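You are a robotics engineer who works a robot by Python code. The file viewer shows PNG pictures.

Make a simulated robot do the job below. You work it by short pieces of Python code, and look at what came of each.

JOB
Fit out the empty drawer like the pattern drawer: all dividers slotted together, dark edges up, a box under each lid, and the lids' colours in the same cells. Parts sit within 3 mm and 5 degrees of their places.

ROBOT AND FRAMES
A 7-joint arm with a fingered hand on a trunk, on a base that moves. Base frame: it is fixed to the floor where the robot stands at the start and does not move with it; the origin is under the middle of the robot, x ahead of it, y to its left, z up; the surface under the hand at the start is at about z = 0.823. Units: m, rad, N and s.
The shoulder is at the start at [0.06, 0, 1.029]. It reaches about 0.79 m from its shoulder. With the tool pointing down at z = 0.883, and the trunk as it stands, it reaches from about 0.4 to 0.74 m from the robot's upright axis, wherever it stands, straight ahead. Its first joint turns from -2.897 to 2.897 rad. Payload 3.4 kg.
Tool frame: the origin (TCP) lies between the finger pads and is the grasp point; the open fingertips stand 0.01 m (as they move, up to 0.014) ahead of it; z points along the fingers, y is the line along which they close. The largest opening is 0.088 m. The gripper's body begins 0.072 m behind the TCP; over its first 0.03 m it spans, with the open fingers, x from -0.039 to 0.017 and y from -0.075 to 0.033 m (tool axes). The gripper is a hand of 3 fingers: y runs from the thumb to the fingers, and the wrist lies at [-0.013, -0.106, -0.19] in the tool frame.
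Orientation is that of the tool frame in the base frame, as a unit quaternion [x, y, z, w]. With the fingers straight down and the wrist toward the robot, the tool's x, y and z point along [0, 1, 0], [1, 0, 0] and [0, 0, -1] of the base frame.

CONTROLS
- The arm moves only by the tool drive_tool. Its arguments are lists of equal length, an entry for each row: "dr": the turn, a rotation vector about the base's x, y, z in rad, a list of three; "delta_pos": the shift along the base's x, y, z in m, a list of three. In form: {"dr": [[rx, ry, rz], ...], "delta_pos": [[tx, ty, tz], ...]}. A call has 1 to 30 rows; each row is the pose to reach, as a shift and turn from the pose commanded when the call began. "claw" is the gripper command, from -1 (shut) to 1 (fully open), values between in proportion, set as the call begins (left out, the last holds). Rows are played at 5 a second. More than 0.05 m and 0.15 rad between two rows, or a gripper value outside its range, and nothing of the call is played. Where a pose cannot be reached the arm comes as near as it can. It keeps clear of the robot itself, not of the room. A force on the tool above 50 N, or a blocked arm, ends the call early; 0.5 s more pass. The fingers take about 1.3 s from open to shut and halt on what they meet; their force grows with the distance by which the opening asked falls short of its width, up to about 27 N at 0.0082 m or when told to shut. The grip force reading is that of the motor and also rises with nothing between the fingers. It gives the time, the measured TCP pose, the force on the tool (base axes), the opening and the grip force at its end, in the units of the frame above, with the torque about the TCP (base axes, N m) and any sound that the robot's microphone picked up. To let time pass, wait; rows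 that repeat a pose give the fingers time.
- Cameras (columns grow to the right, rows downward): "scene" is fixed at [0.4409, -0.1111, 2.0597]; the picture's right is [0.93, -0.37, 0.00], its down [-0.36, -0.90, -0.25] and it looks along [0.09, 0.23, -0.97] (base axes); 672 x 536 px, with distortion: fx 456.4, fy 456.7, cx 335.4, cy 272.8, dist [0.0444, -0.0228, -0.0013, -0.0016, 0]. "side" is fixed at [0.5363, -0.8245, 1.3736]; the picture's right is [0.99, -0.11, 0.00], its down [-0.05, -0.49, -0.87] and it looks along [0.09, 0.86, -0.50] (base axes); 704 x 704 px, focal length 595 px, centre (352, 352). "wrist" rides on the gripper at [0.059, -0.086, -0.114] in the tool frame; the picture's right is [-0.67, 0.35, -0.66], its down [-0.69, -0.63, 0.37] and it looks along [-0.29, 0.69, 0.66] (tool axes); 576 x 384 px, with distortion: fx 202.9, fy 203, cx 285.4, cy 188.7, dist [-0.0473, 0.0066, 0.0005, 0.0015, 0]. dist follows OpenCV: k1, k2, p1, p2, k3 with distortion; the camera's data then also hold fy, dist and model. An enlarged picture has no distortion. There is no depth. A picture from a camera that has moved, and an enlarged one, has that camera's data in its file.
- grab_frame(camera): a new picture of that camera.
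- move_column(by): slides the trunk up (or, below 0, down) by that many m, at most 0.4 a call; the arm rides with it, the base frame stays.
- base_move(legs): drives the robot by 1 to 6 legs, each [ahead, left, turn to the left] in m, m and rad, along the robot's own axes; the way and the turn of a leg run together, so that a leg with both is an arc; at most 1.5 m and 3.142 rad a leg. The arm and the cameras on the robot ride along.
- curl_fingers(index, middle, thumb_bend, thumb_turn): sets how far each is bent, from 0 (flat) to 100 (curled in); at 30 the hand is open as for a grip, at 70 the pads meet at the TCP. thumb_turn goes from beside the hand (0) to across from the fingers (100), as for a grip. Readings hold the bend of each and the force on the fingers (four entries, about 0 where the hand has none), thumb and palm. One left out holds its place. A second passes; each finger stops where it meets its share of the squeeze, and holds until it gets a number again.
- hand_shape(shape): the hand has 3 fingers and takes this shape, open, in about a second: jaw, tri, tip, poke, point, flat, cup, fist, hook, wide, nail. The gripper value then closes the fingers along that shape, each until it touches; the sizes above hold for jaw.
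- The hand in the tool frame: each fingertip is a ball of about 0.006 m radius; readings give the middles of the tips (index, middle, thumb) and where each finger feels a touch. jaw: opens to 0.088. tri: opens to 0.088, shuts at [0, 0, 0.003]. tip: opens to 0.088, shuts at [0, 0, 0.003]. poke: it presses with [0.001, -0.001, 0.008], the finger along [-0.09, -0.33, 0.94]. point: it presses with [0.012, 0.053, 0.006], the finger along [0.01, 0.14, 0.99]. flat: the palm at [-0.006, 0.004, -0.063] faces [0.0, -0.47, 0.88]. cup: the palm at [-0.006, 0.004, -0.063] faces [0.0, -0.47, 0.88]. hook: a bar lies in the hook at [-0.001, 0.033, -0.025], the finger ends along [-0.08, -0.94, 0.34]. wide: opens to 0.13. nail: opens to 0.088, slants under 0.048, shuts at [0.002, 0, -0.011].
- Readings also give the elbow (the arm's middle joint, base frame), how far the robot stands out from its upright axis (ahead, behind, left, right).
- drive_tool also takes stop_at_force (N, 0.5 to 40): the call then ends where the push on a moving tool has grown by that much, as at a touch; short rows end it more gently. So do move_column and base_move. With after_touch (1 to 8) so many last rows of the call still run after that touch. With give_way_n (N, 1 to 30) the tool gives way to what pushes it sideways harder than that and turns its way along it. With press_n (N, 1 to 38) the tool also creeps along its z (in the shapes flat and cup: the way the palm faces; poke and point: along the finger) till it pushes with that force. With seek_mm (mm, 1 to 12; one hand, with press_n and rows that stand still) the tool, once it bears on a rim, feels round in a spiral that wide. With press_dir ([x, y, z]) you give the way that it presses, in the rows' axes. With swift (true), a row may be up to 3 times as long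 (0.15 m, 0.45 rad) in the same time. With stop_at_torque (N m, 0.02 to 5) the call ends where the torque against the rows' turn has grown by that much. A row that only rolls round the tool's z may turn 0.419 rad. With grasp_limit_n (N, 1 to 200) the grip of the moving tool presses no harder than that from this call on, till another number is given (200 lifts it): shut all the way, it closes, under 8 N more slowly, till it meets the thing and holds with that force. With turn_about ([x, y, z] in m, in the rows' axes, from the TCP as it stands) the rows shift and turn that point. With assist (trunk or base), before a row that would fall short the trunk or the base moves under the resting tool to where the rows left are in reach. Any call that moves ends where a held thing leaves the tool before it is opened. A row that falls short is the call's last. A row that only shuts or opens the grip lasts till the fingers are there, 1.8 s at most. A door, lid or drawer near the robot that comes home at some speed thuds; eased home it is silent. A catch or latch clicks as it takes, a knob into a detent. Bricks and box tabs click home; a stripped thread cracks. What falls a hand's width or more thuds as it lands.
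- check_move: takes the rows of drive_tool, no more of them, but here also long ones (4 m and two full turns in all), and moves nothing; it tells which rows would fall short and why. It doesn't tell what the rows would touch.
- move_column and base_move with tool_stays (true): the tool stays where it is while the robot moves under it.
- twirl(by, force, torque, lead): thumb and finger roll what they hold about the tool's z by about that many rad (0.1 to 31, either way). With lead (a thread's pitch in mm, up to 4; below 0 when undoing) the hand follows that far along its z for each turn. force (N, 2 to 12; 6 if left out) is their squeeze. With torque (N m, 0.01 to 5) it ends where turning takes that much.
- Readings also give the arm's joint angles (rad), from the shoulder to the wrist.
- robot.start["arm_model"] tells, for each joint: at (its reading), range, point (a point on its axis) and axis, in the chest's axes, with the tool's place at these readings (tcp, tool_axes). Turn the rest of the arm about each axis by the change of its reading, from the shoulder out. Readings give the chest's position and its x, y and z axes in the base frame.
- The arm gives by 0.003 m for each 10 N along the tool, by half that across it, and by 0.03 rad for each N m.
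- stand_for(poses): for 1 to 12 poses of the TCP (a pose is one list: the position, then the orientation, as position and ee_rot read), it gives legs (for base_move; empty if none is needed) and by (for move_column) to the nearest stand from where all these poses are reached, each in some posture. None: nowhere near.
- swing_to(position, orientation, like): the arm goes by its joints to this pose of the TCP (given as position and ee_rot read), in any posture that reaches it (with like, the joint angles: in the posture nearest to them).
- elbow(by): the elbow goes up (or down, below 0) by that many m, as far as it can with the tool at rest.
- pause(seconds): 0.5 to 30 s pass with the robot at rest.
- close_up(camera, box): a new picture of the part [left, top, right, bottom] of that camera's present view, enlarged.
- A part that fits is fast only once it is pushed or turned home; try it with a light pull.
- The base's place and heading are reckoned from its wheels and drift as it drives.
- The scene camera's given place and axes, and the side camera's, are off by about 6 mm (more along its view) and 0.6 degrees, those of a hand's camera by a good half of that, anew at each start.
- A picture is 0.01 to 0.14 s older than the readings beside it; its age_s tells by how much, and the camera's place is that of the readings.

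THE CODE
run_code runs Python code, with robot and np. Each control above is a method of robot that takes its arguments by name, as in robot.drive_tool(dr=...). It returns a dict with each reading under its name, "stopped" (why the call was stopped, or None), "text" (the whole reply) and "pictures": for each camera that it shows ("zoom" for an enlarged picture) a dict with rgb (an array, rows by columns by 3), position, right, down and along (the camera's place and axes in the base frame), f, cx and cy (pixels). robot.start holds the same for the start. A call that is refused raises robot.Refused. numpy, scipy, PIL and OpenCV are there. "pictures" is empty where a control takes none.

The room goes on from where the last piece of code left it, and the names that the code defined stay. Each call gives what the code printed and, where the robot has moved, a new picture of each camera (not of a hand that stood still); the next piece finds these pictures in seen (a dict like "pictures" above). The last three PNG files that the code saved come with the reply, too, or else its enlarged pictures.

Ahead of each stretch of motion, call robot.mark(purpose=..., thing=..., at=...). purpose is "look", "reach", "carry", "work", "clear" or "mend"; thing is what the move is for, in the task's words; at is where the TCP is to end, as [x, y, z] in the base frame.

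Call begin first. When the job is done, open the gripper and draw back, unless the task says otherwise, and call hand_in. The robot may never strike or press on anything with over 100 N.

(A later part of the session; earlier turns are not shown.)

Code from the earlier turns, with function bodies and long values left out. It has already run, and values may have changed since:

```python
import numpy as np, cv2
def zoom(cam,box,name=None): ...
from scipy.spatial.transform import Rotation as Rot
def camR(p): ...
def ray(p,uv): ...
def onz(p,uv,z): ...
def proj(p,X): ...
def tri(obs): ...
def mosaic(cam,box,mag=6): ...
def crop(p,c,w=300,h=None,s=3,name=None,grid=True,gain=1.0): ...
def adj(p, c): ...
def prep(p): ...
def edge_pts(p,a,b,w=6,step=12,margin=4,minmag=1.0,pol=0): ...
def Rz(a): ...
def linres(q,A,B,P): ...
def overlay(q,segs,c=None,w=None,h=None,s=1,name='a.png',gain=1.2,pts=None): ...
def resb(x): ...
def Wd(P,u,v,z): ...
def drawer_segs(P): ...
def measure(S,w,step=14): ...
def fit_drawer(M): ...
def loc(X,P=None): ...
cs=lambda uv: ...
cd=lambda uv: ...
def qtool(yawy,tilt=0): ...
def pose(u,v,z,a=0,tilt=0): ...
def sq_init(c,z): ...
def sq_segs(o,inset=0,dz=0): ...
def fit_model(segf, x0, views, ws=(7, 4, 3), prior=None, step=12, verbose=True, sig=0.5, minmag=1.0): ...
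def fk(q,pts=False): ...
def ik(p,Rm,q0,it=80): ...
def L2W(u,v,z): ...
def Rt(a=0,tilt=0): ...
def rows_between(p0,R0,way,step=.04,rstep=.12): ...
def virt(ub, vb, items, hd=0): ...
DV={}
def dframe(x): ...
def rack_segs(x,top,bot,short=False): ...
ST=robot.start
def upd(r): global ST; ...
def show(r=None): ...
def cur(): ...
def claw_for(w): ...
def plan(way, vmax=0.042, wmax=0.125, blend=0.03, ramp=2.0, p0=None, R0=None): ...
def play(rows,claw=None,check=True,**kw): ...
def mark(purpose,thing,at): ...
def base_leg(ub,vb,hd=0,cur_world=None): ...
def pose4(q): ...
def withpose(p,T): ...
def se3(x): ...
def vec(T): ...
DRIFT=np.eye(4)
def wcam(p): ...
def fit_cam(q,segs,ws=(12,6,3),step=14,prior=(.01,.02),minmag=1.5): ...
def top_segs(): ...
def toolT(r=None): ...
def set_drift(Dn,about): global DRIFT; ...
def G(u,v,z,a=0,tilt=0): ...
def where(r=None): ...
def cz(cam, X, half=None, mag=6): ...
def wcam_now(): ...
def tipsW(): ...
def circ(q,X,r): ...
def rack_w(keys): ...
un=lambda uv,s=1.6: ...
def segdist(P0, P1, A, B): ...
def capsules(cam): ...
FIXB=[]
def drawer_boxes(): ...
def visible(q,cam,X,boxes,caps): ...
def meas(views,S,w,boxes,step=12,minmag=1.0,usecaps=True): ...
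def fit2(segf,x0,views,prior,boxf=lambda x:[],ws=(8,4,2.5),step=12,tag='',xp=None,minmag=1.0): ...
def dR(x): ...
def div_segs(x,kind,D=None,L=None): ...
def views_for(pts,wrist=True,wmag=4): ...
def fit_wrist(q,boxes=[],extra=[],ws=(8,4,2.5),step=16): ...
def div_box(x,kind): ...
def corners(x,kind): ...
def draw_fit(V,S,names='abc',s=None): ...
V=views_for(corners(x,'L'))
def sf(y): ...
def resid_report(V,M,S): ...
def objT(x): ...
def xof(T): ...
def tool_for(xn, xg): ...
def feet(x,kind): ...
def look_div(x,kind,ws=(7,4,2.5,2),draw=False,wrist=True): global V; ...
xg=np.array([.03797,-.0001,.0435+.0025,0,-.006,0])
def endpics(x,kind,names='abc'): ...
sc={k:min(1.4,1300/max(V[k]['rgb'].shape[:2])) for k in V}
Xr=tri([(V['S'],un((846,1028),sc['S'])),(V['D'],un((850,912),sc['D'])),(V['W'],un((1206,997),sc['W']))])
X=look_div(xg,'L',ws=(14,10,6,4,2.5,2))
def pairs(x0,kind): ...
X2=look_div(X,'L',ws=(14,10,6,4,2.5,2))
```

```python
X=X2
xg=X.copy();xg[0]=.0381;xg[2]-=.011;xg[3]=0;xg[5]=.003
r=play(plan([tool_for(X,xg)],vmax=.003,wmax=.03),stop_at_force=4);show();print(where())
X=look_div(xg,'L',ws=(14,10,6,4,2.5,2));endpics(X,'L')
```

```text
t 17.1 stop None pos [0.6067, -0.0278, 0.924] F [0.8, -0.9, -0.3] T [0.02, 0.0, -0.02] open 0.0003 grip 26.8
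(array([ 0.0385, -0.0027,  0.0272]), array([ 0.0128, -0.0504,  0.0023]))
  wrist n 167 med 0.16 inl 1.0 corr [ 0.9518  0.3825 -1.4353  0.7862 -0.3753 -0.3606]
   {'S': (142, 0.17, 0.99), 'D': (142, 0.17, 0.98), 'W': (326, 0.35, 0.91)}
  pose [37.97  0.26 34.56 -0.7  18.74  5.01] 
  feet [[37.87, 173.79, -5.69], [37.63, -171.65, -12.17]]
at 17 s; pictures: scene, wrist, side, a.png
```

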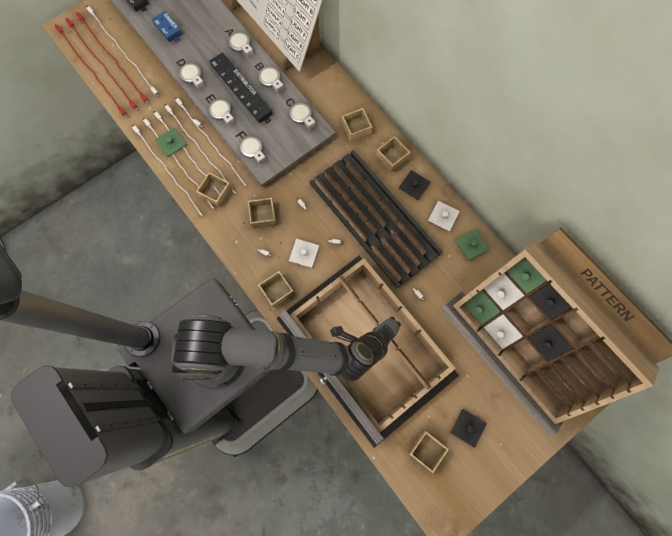

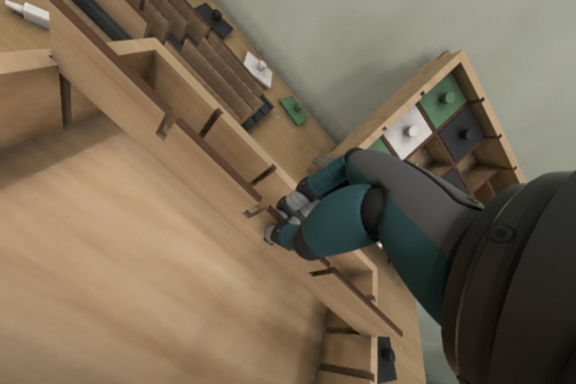

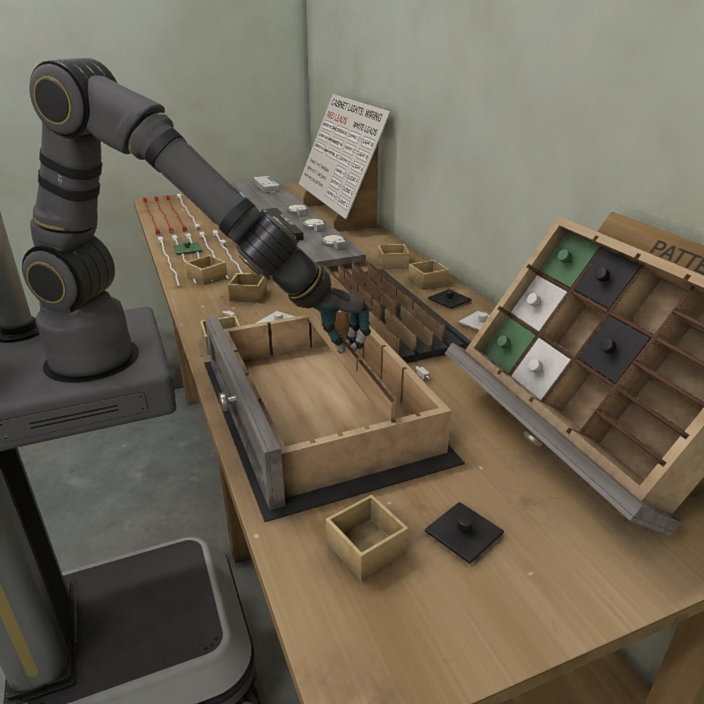

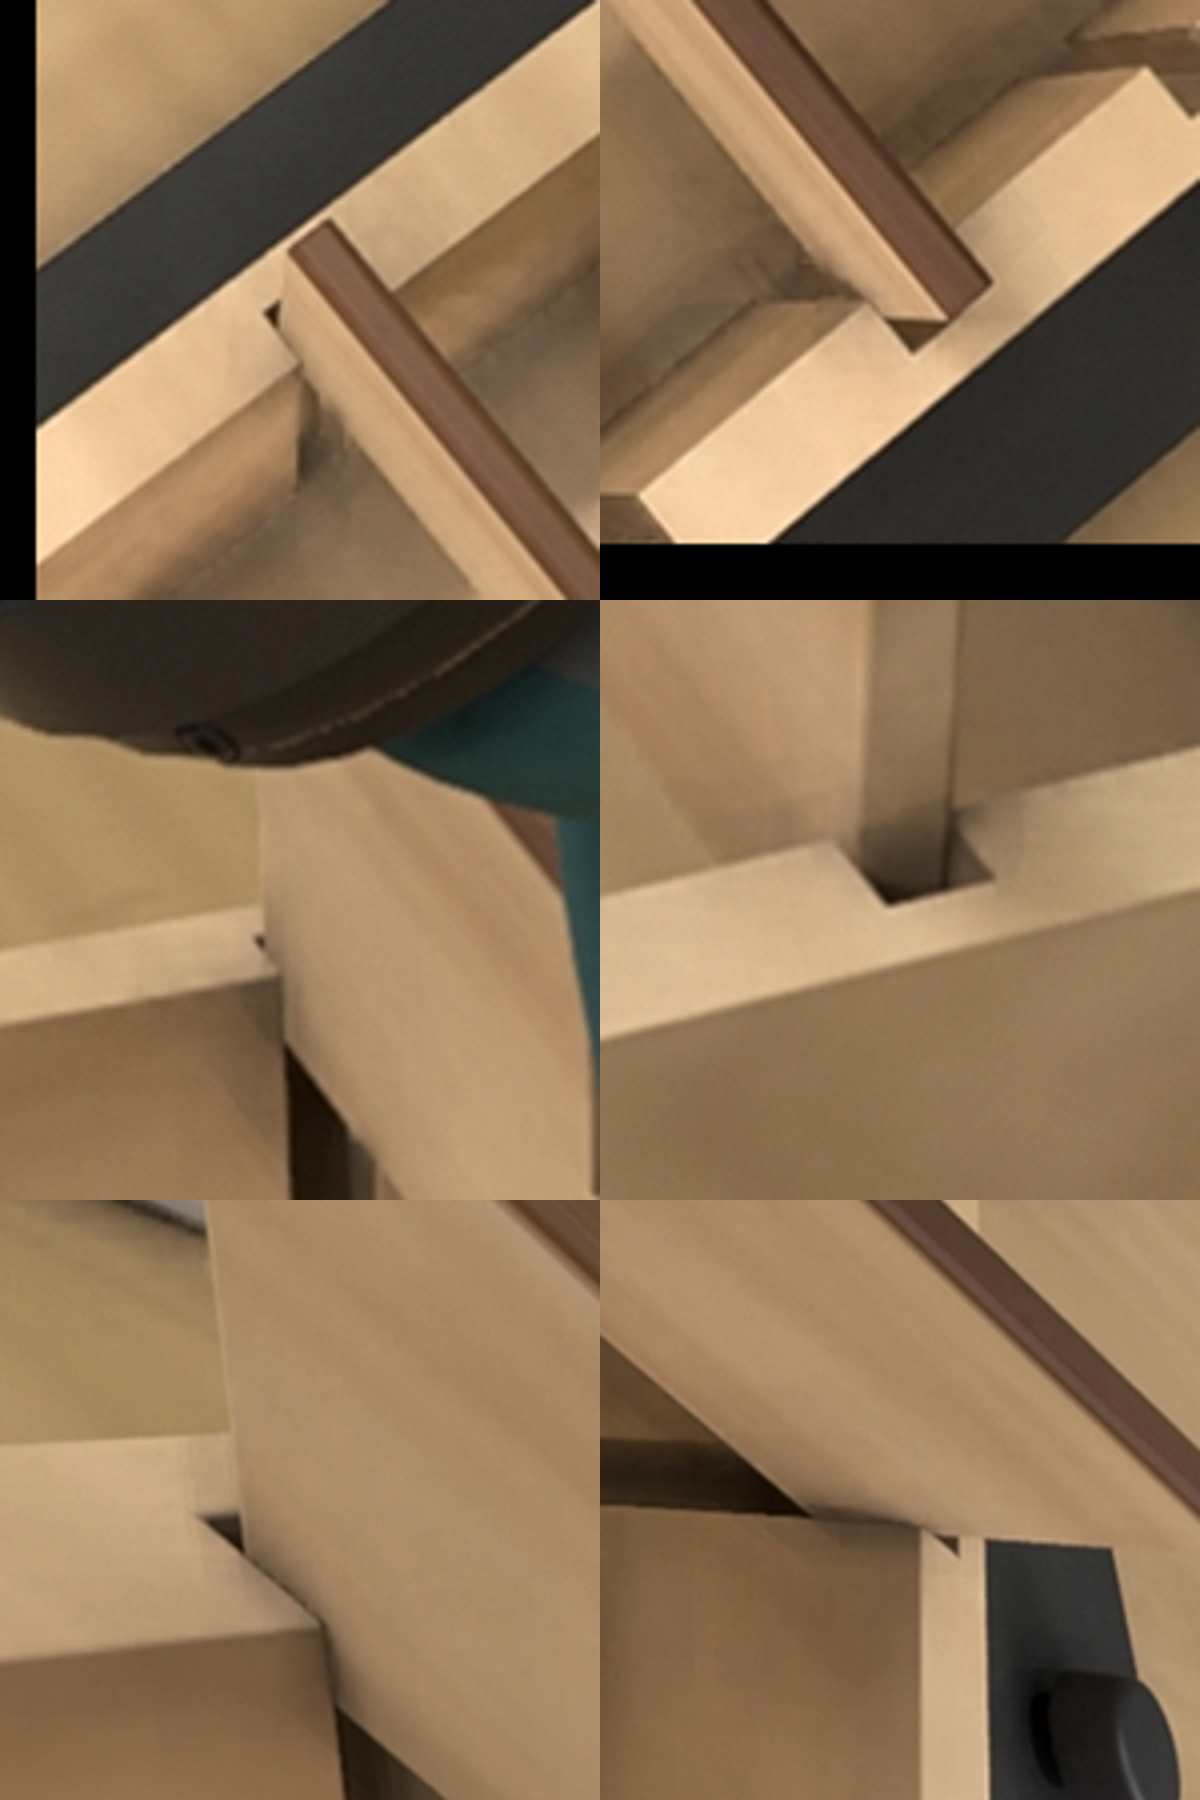

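```python
xg=np.array([.03797,-.0001,-.0207,0,0,0.002])
r=play(plan([tool_for(X,xg)],vmax=.005,wmax=.03),stop_at_force=6);show();print(where())
X=look_div(xg,'L',ws=(14,10,6,4,2.5,2),draw=True);resid_report(V,fit2.M,fit2.S)
```

```text
t 20.3 stop None pos [0.6063, -0.0279, 0.8673] F [1.7, -0.3, -0.3] T [-0.01, 0.01, 0.01] open 0.0003 grip 26.7
(array([ 0.0381, -0.0027, -0.0295]), array([-0.0032, -0.0624,  0.0023]))
  wrist n 158 med 0.13 inl 0.93 corr [ 1.8522  2.6906  2.1396 -4.4459 10.2853 -5.0545]
   {'S': (113, 0.11, 0.98), 'D': (61, 0.14, 0.85), 'W': (300, 0.25, 0.91)}
  pose [ 37.61  -0.01 -19.9   -0.18   6.24   6.48] 
  feet [[37.36, 173.01, -62.32], [37.29, -172.49, -64.48]]
S band0:0.0(22) band2:0.2(1) band4:0.2(12) band6:0.2(7) band20:-0.1(21) band24:-0.1(11) band26:-0.1(11) bot28:0.2(25) notch32:-0.5(1) notch36:-0.9(1) nfloor37:0.8(1)
D band0:-0.1(19) band2:0.3(5) band20:-0.1(19) band22:0.1(7) bot28:-1.1(6) notch34:-1.4(4) nfloor37:1.2(1)
W band4:0.6(33) band6:1.0(52) band22:-0.2(2) band24:-0.1(35) band26:-0.2(54) bot28:-0.1(102) notch31:0.2(4) notch32:0.1(5) notch35:-0.5(4) notch36:-0.0(5) nfloor38:1.5(1) nfloor39:0.8(3)
at 20 s; pictures: scene, wrist, side, a.png, b.png, c.png
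```

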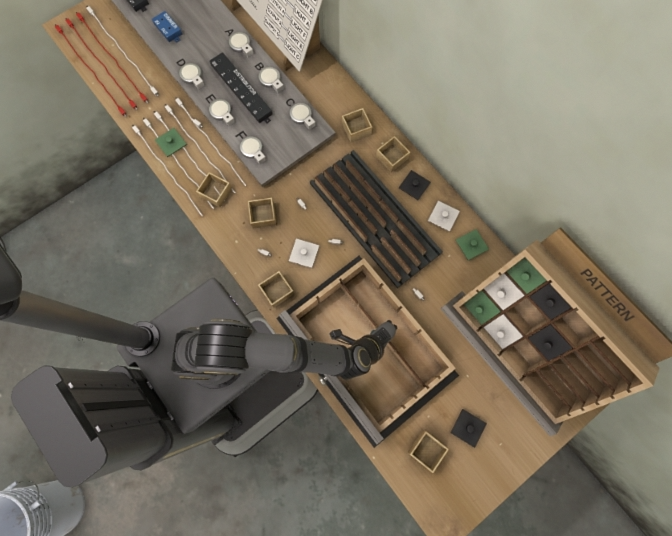

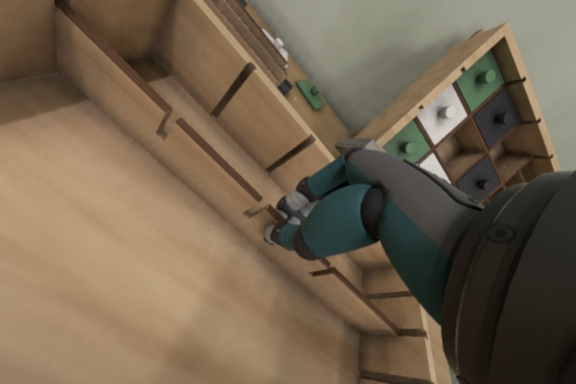

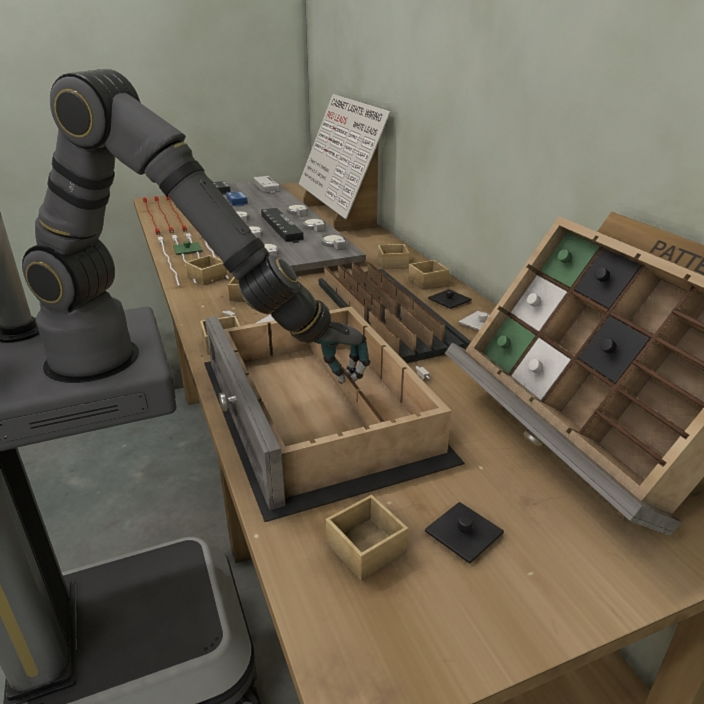

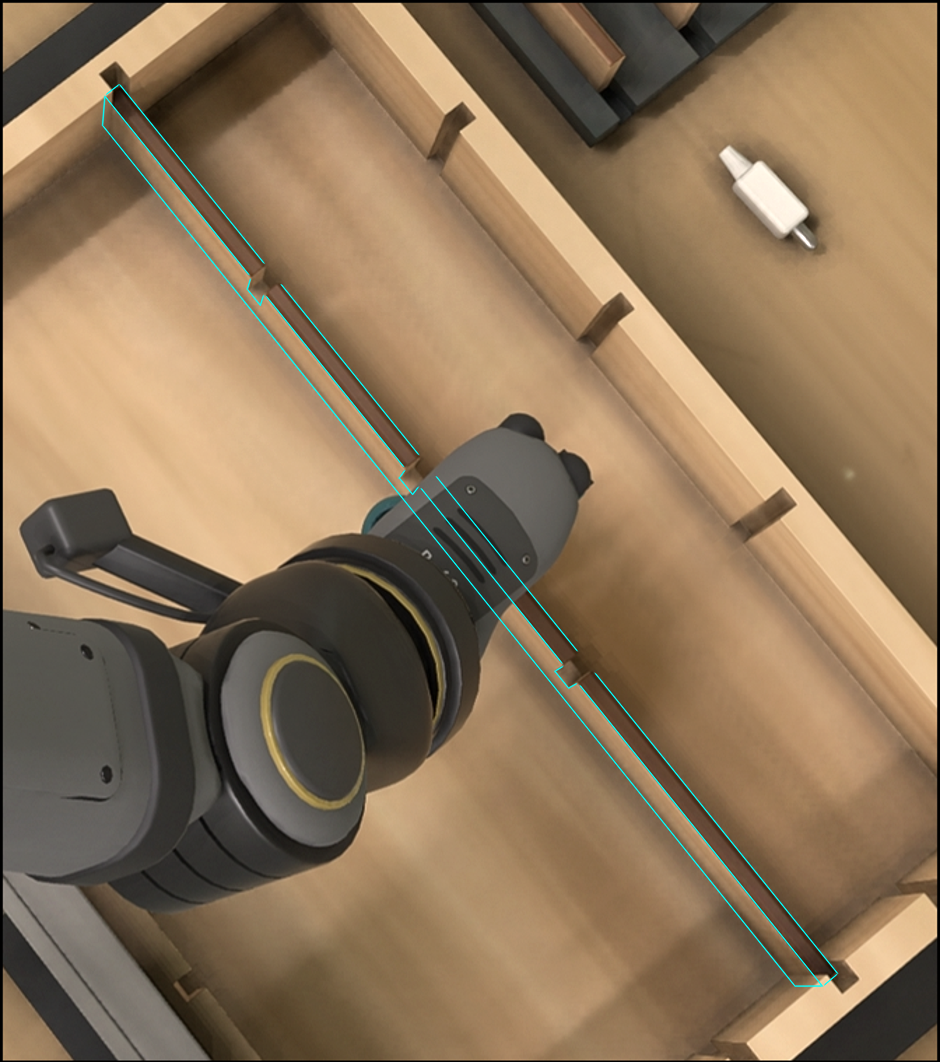

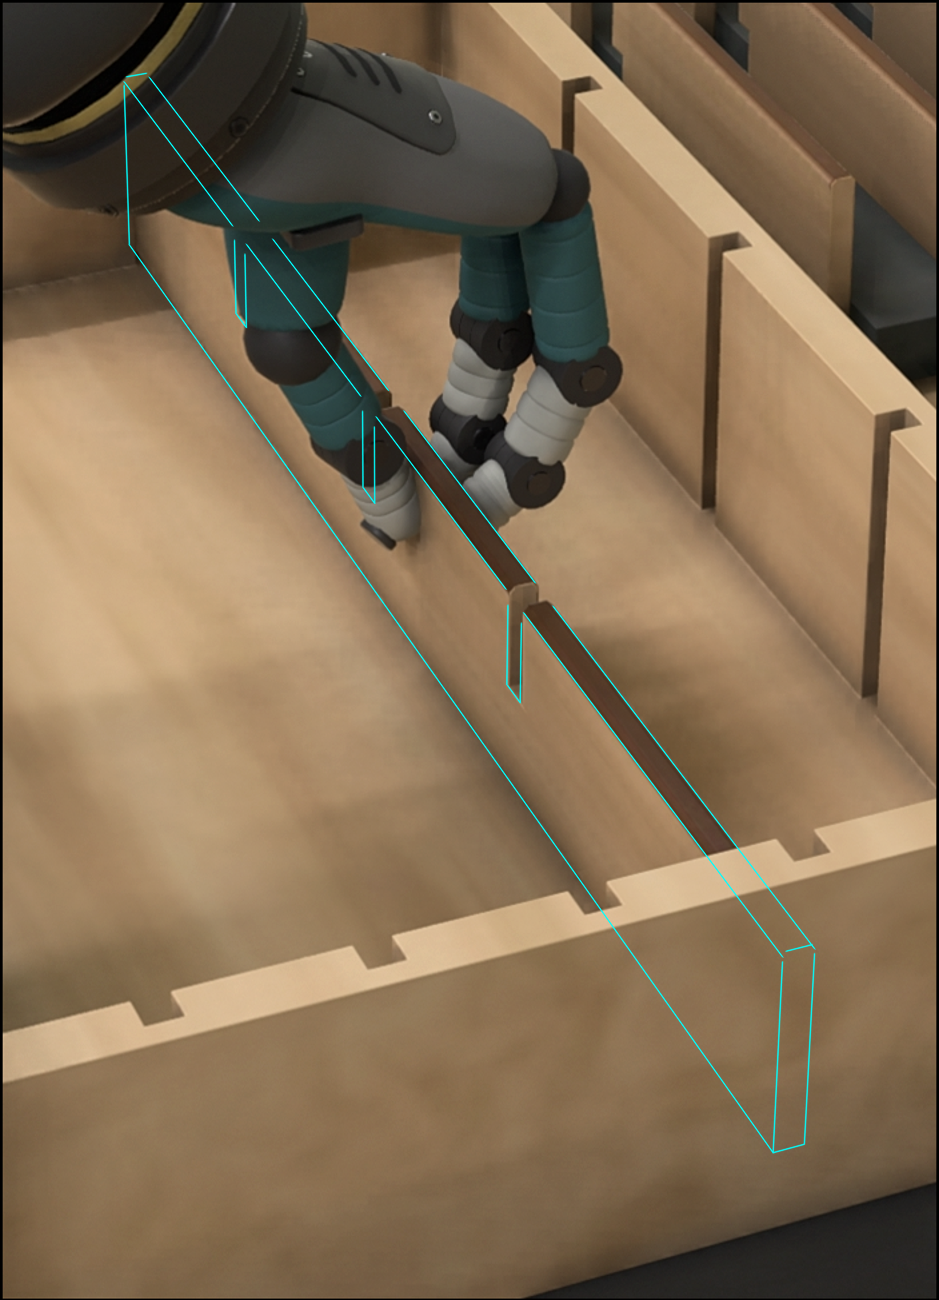

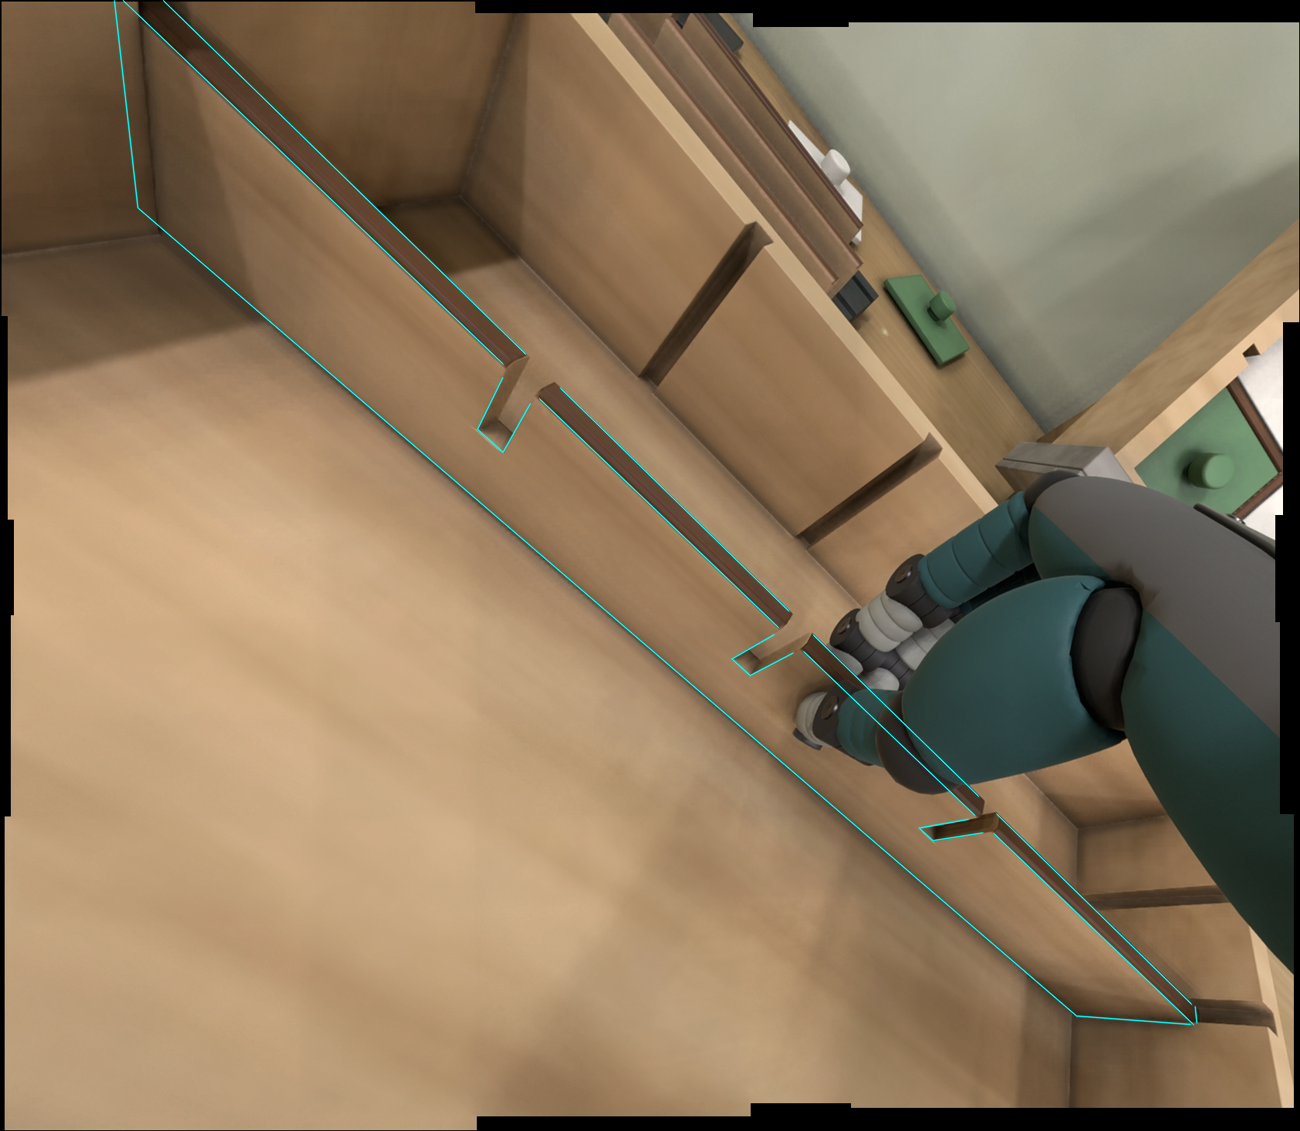

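```python
xg=np.array([.0380,-.0001,-.0222,0,0,0.002])
r=play(plan([tool_for(X,xg)],vmax=.003,wmax=.03),stop_at_force=4);show();print(where())
def release(w=.018):
    return play(np.zeros((1,6)),claw=claw_for(w),check=False)
u,v,z=where()[0]
mark('clear','long divider',G(u,v,.03)[0])
r=release();show()
PL={'L5':('L',xg.copy())}
rows=plan([G(u,v,.035,0,.04),G(.2737,.267,.035),G(.2737,.267,-.008)],blend=[.035,.035])
mark('reach','long divider',G(.2737,.267,-.037)[0])
r=play(rows);show();print(len(rows),where())
Xp=look_div(xg,'L',ws=(6,4,2.5,2),wrist=False);resid_report(V,fit2.M,fit2.S)
def tipcheck(names='ab'):
    tc=(DRIFT@toolT())[:3,3];out={}
    for cam,n,mg in zip(('side','wrist'),names,(6,3)):
        q=cz(cam,tc+[0,0,.0],mag=mg);out[cam]=q
        overlay(q,[s for X in tipsW() for s in circ(q,X,.006)],s=1.4,name=n+'.png',gain=1.4)
    return out
tq=tipcheck()
```

```text
t 21.2 stop None pos [0.6061, -0.0278, 0.8669] F [-0.3, -0.3, 3.5] T [0.01, 0.0, 0.06] open 0.0003 grip 27.1
(array([ 0.038 , -0.0025, -0.0299]), array([-0.0032, -0.0624,  0.0023]))
t 22.5 stop None pos [0.607, -0.0274, 0.8657] F [0.8, 0.1, 0.6] T [-0.01, -0.01, -0.02] open 0.0203 grip 0.1
t 25.7 stop None pos [0.7576, 0.2985, 0.8884] F [-0.4, -0.4, 0.9] T [0.0, -0.01, 0.0] open 0.0207 grip 0.1
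13 (array([ 0.2746,  0.2684, -0.0084]), array([ 0.0036, -0.0048,  0.0034]))
   {'S': (168, 0.22, 0.98), 'D': (178, 0.21, 0.93)}
  pose [ 38.17   0.01 -21.03  -0.58  -0.86   1.19] 
  feet [[38.22, 172.72, -64.68], [38.02, -172.78, -64.38]]
S band0:0.1(22) band2:0.3(12) band4:0.3(12) band6:0.1(6) band20:-0.0(21) band22:-0.1(12) band24:-0.1(12) band26:-0.1(11) bot28:-0.3(57) notch32:0.5(1) notch36:0.2(1) nfloor39:0.8(1)
D band0:0.1(19) band2:0.2(12) band4:0.7(11) band6:0.8(10) band20:-0.2(19) band22:-0.2(12) band24:-0.2(11) band26:-0.2(10) bot28:0.1(49) notch30:-0.2(4) notch31:-0.3(4) notch32:-0.2(3) notch34:0.0(4) notch35:0.3(4) notch36:0.3(3) nfloor37:1.5(1) nfloor39:0.6(1) endt40:0.3(1)
at 26 s; pictures: scene, wrist, side, a.png, b.png
```

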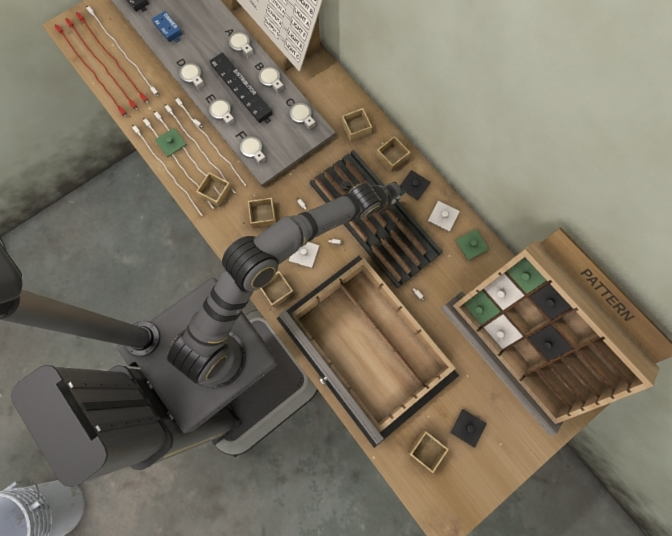

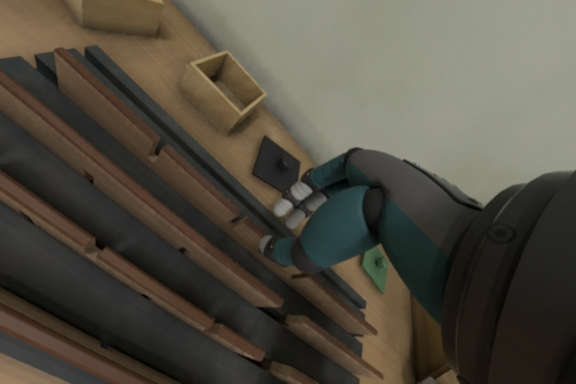

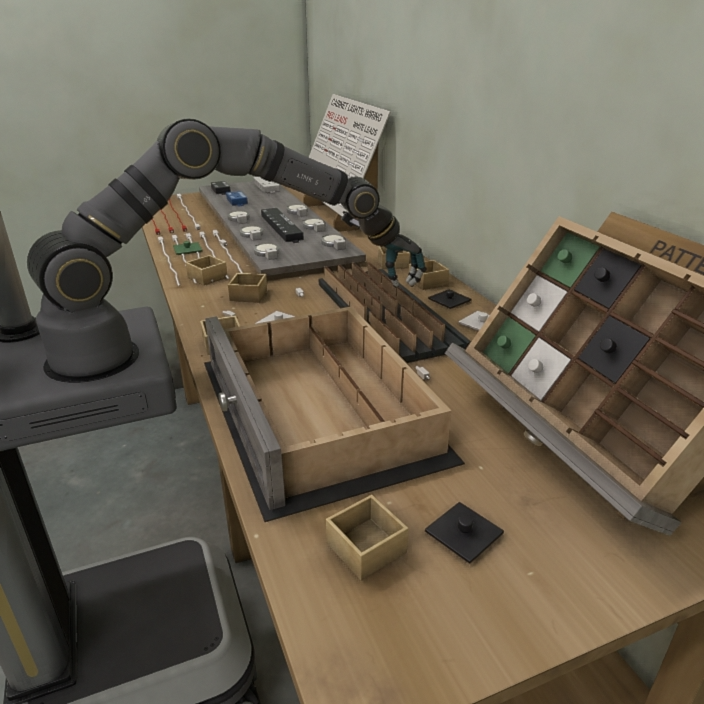

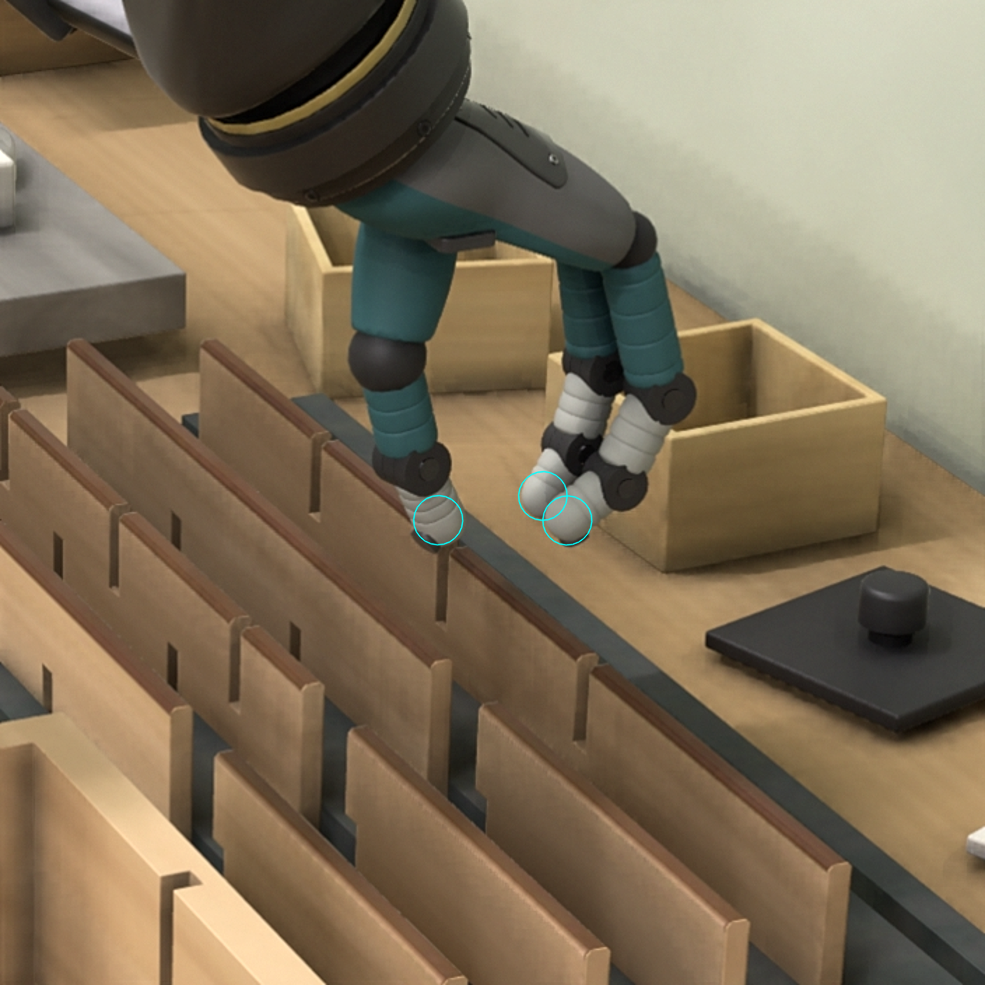

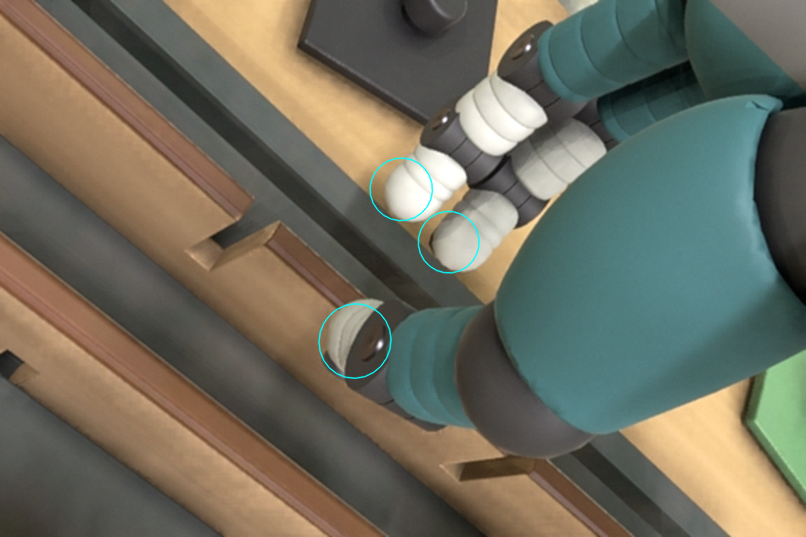

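```python
PL['L5']=('L',Xp);FIXB+=div_box(Xp,'L')
TL=.05
def pick_div(u,v,ztop,thing,a=0,tilt=TL,depth=.009,w=.012):
    mark('reach',thing,G(u,v,ztop-depth)[0])
    r=play(plan([G(u,v,ztop+.012,a,tilt),G(u,v,ztop-depth,a,tilt)],vmax=.012,blend=.004),claw=claw_for(w));show();print(where())
    r=play(np.zeros((1,6)),claw=-1,check=False);show();print(ST['fingertips'],ST.get('touch'),ST['finger forces'])
def inhand(x): return np.linalg.inv(DRIFT@toolT())@objT(x)
def tool_goal(Hd,xg):
    T=np.linalg.inv(DRIFT)@objT(xg)@np.linalg.inv(Hd);return T[:3,3],Rot.from_matrix(T[:3,:3])
def held(Hd): return xof(DRIFT@toolT()@Hd)
pick_div(.2737,.2690,-.0279,'long divider')
Hd=inhand(np.r_[DV['L4'][:4],0,0])
assert ST['grasp_force']>15
u,v,z=where()[0]
xg=np.array([-.03797,-.0001,.0435+.006,0,0,0])
pg,Rg=tool_goal(Hd,xg)
mark('carry','long divider',G(-.038,0,-.03)[0])
r=play(plan([G(u,v,.062,0,TL),G(.1,.14,.066,0,TL),(pg+[0,0,.015],Rg),(pg,Rg)],blend=[.04,.08,.012],vmax=.035,ramp=3));show();print(where())
X=look_div(held(Hd),'L',ws=(14,10,6,4,2.5,2));endpics(X,'L')
```

```text
t 27.9 stop None pos [0.7562, 0.2967, 0.8603] F [-0.5, 0.1, -0.8] T [-0.02, 0.02, 0.02] open 0.0118 grip 0.1
(array([ 0.2727,  0.2671, -0.0365]), array([-0.0012, -0.0484, -0.0022]))
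t 29.3 stop None pos [0.7563, 0.2965, 0.8599] F [0.2, 0.4, 0.1] T [0.0, 0.0, -0.01] open 0.0007 grip 26.6
[[0.0056, 0.0047, 0.0031], [-0.0054, 0.0061, 0.0022], [0.0001, -0.0063, 0.0021]] [[0.0048, 0.0031, 0.0028], [-0.0062, 0.0038, 0.0031], [0.0007, -0.0035, 0.0022]] [16.8, 9.6, 0.0, 0.1, 24.6, 0.0]
t 34.1 stop None pos [0.5316, -0.0493, 0.9364] F [0.1, 0.4, -0.6] T [0.0, -0.01, -0.01] open 0.0002 grip 26.9
(array([-0.0396, -0.0024,  0.0396]), array([-0.0008, -0.0456, -0.0022]))
  wrist n 311 med 0.18 inl 0.99 corr [ 0.5015 -0.3328 -0.6454  0.4399 -2.4215 -0.8328]
   {'S': (156, 0.18, 0.98), 'D': (127, 0.16, 0.95), 'W': (331, 0.32, 0.89)}
  pose [-39.8    0.6   49.51   4.93 -10.18   5.18] 
  feet [[-40.87, 172.9, 4.25], [-39.17, -172.58, 7.77]]
at 34 s; pictures: scene, wrist, side, a.png
```

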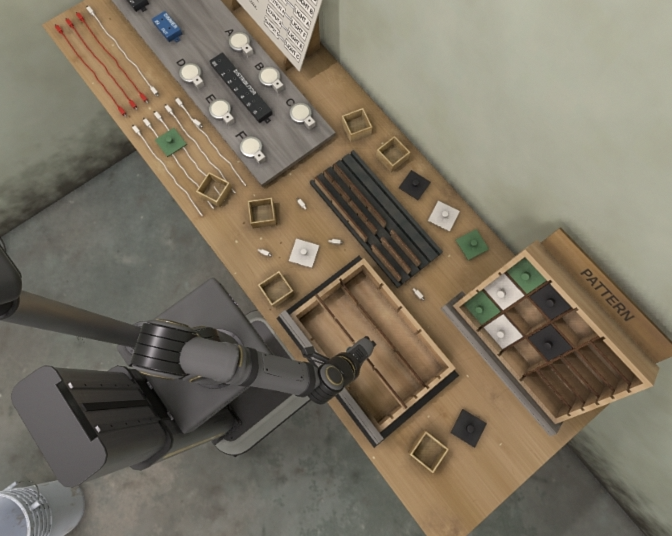

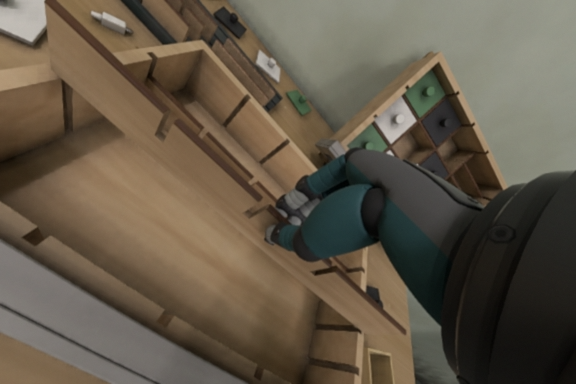

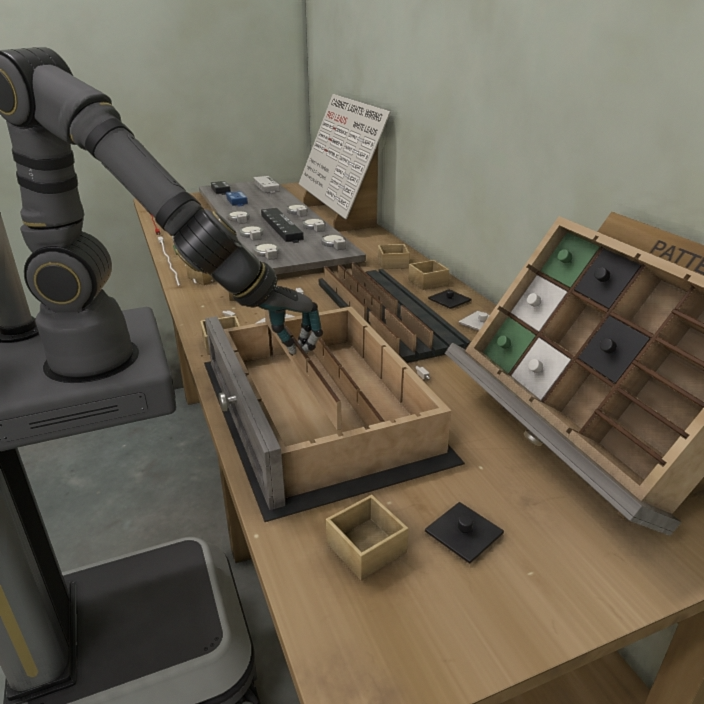

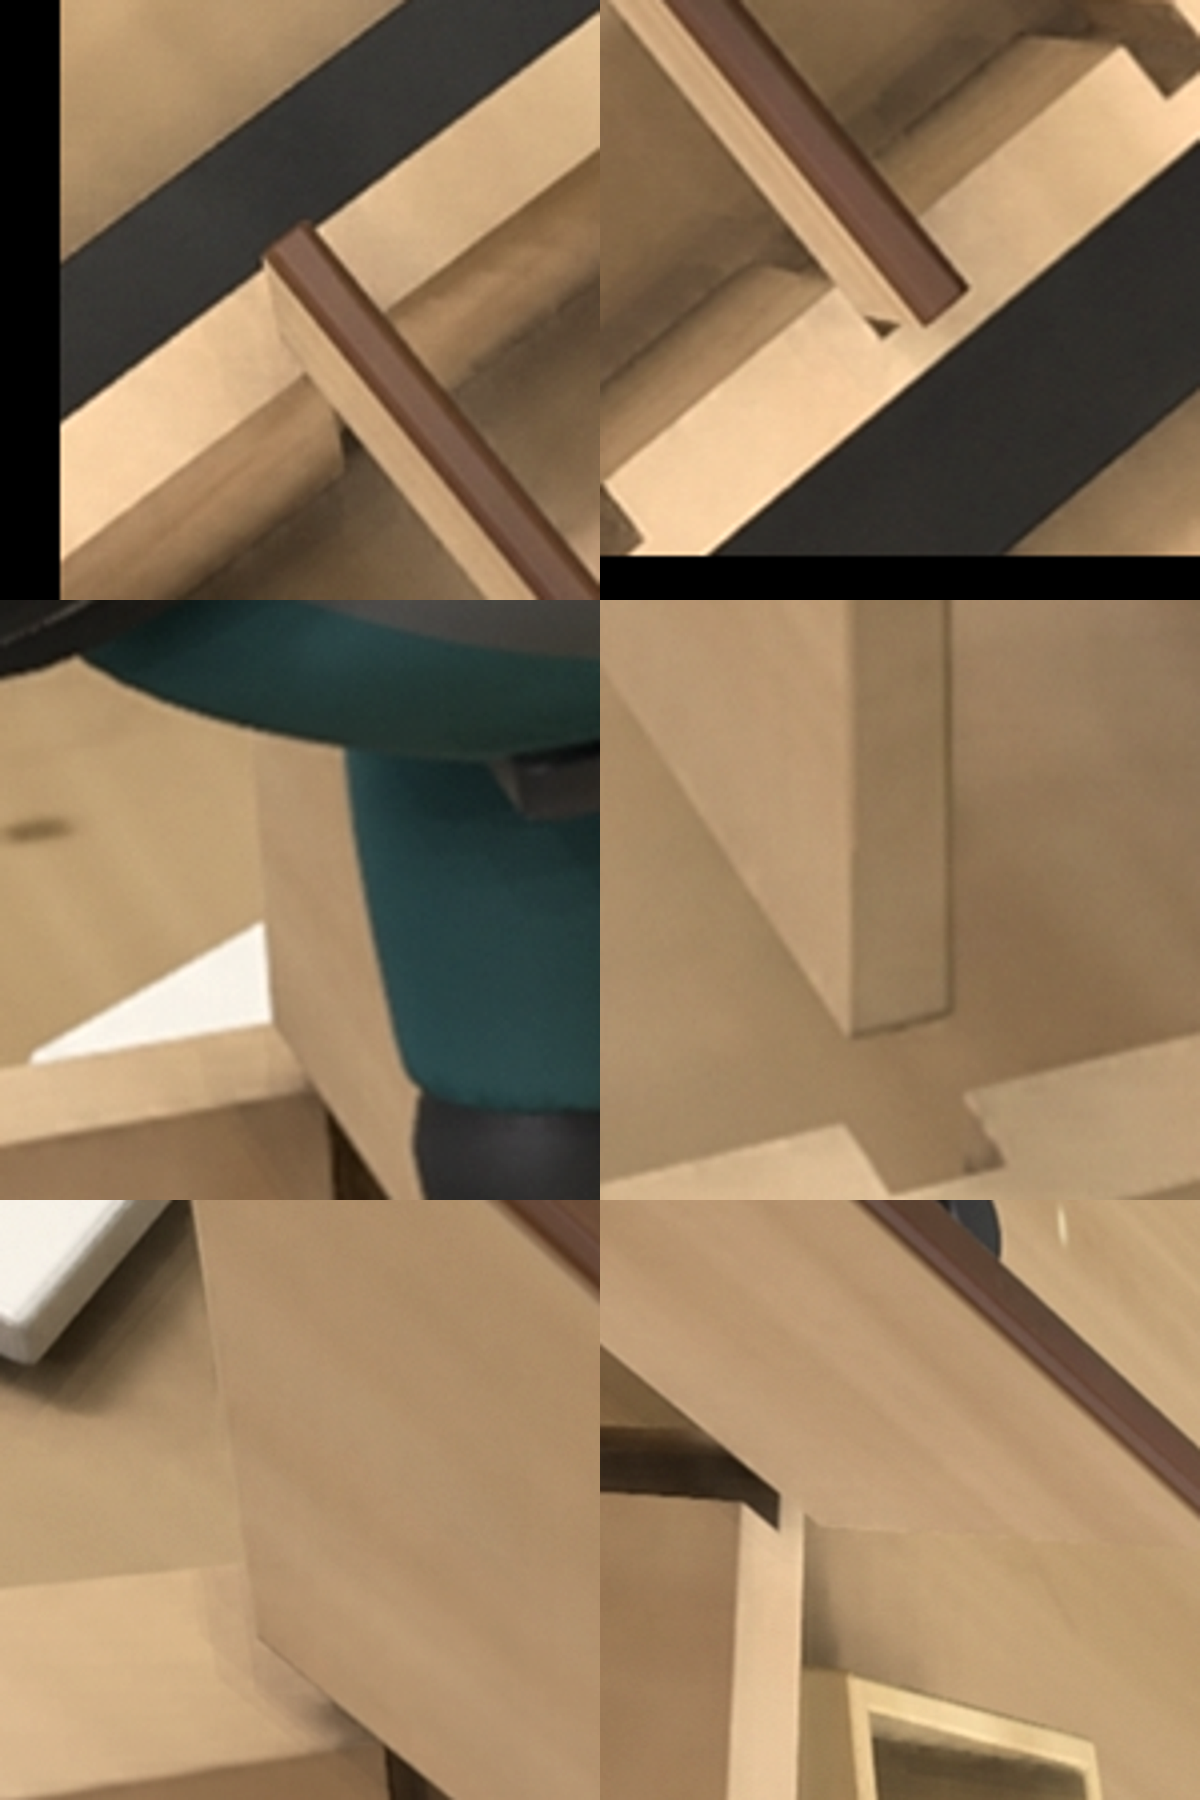

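```python
xg=np.array([-.03795,-.0001,.0435+.0033,0,-.008,0.002])
r=play(plan([tool_for(X,xg)],vmax=.003,wmax=.02));show();print(where())
X=look_div(xg,'L',ws=(10,6,4,2.5,2));endpics(X,'L')
```

```text
t 35.2 stop None pos [0.5347, -0.0493, 0.9344] F [0.5, -0.6, -0.5] T [-0.03, 0.01, -0.01] open 0.0002 grip 27.1
(array([-0.0366, -0.0032,  0.0376]), array([-0.0008, -0.0456, -0.0122]))
  wrist n 329 med 0.19 inl 1.0 corr [ 0.6703  0.8659 -0.1868  2.3892 -2.611  -2.8084]
   {'S': (151, 0.17, 1.0), 'D': (126, 0.13, 0.95), 'W': (332, 0.3, 0.89)}
  pose [-37.79   0.06  47.46  -3.75 -10.95   5.49] 
  feet [[-37.39, 172.32, 2.07], [-38.68, -173.16, 5.85]]
at 35 s; pictures: scene, wrist, side, a.png
```

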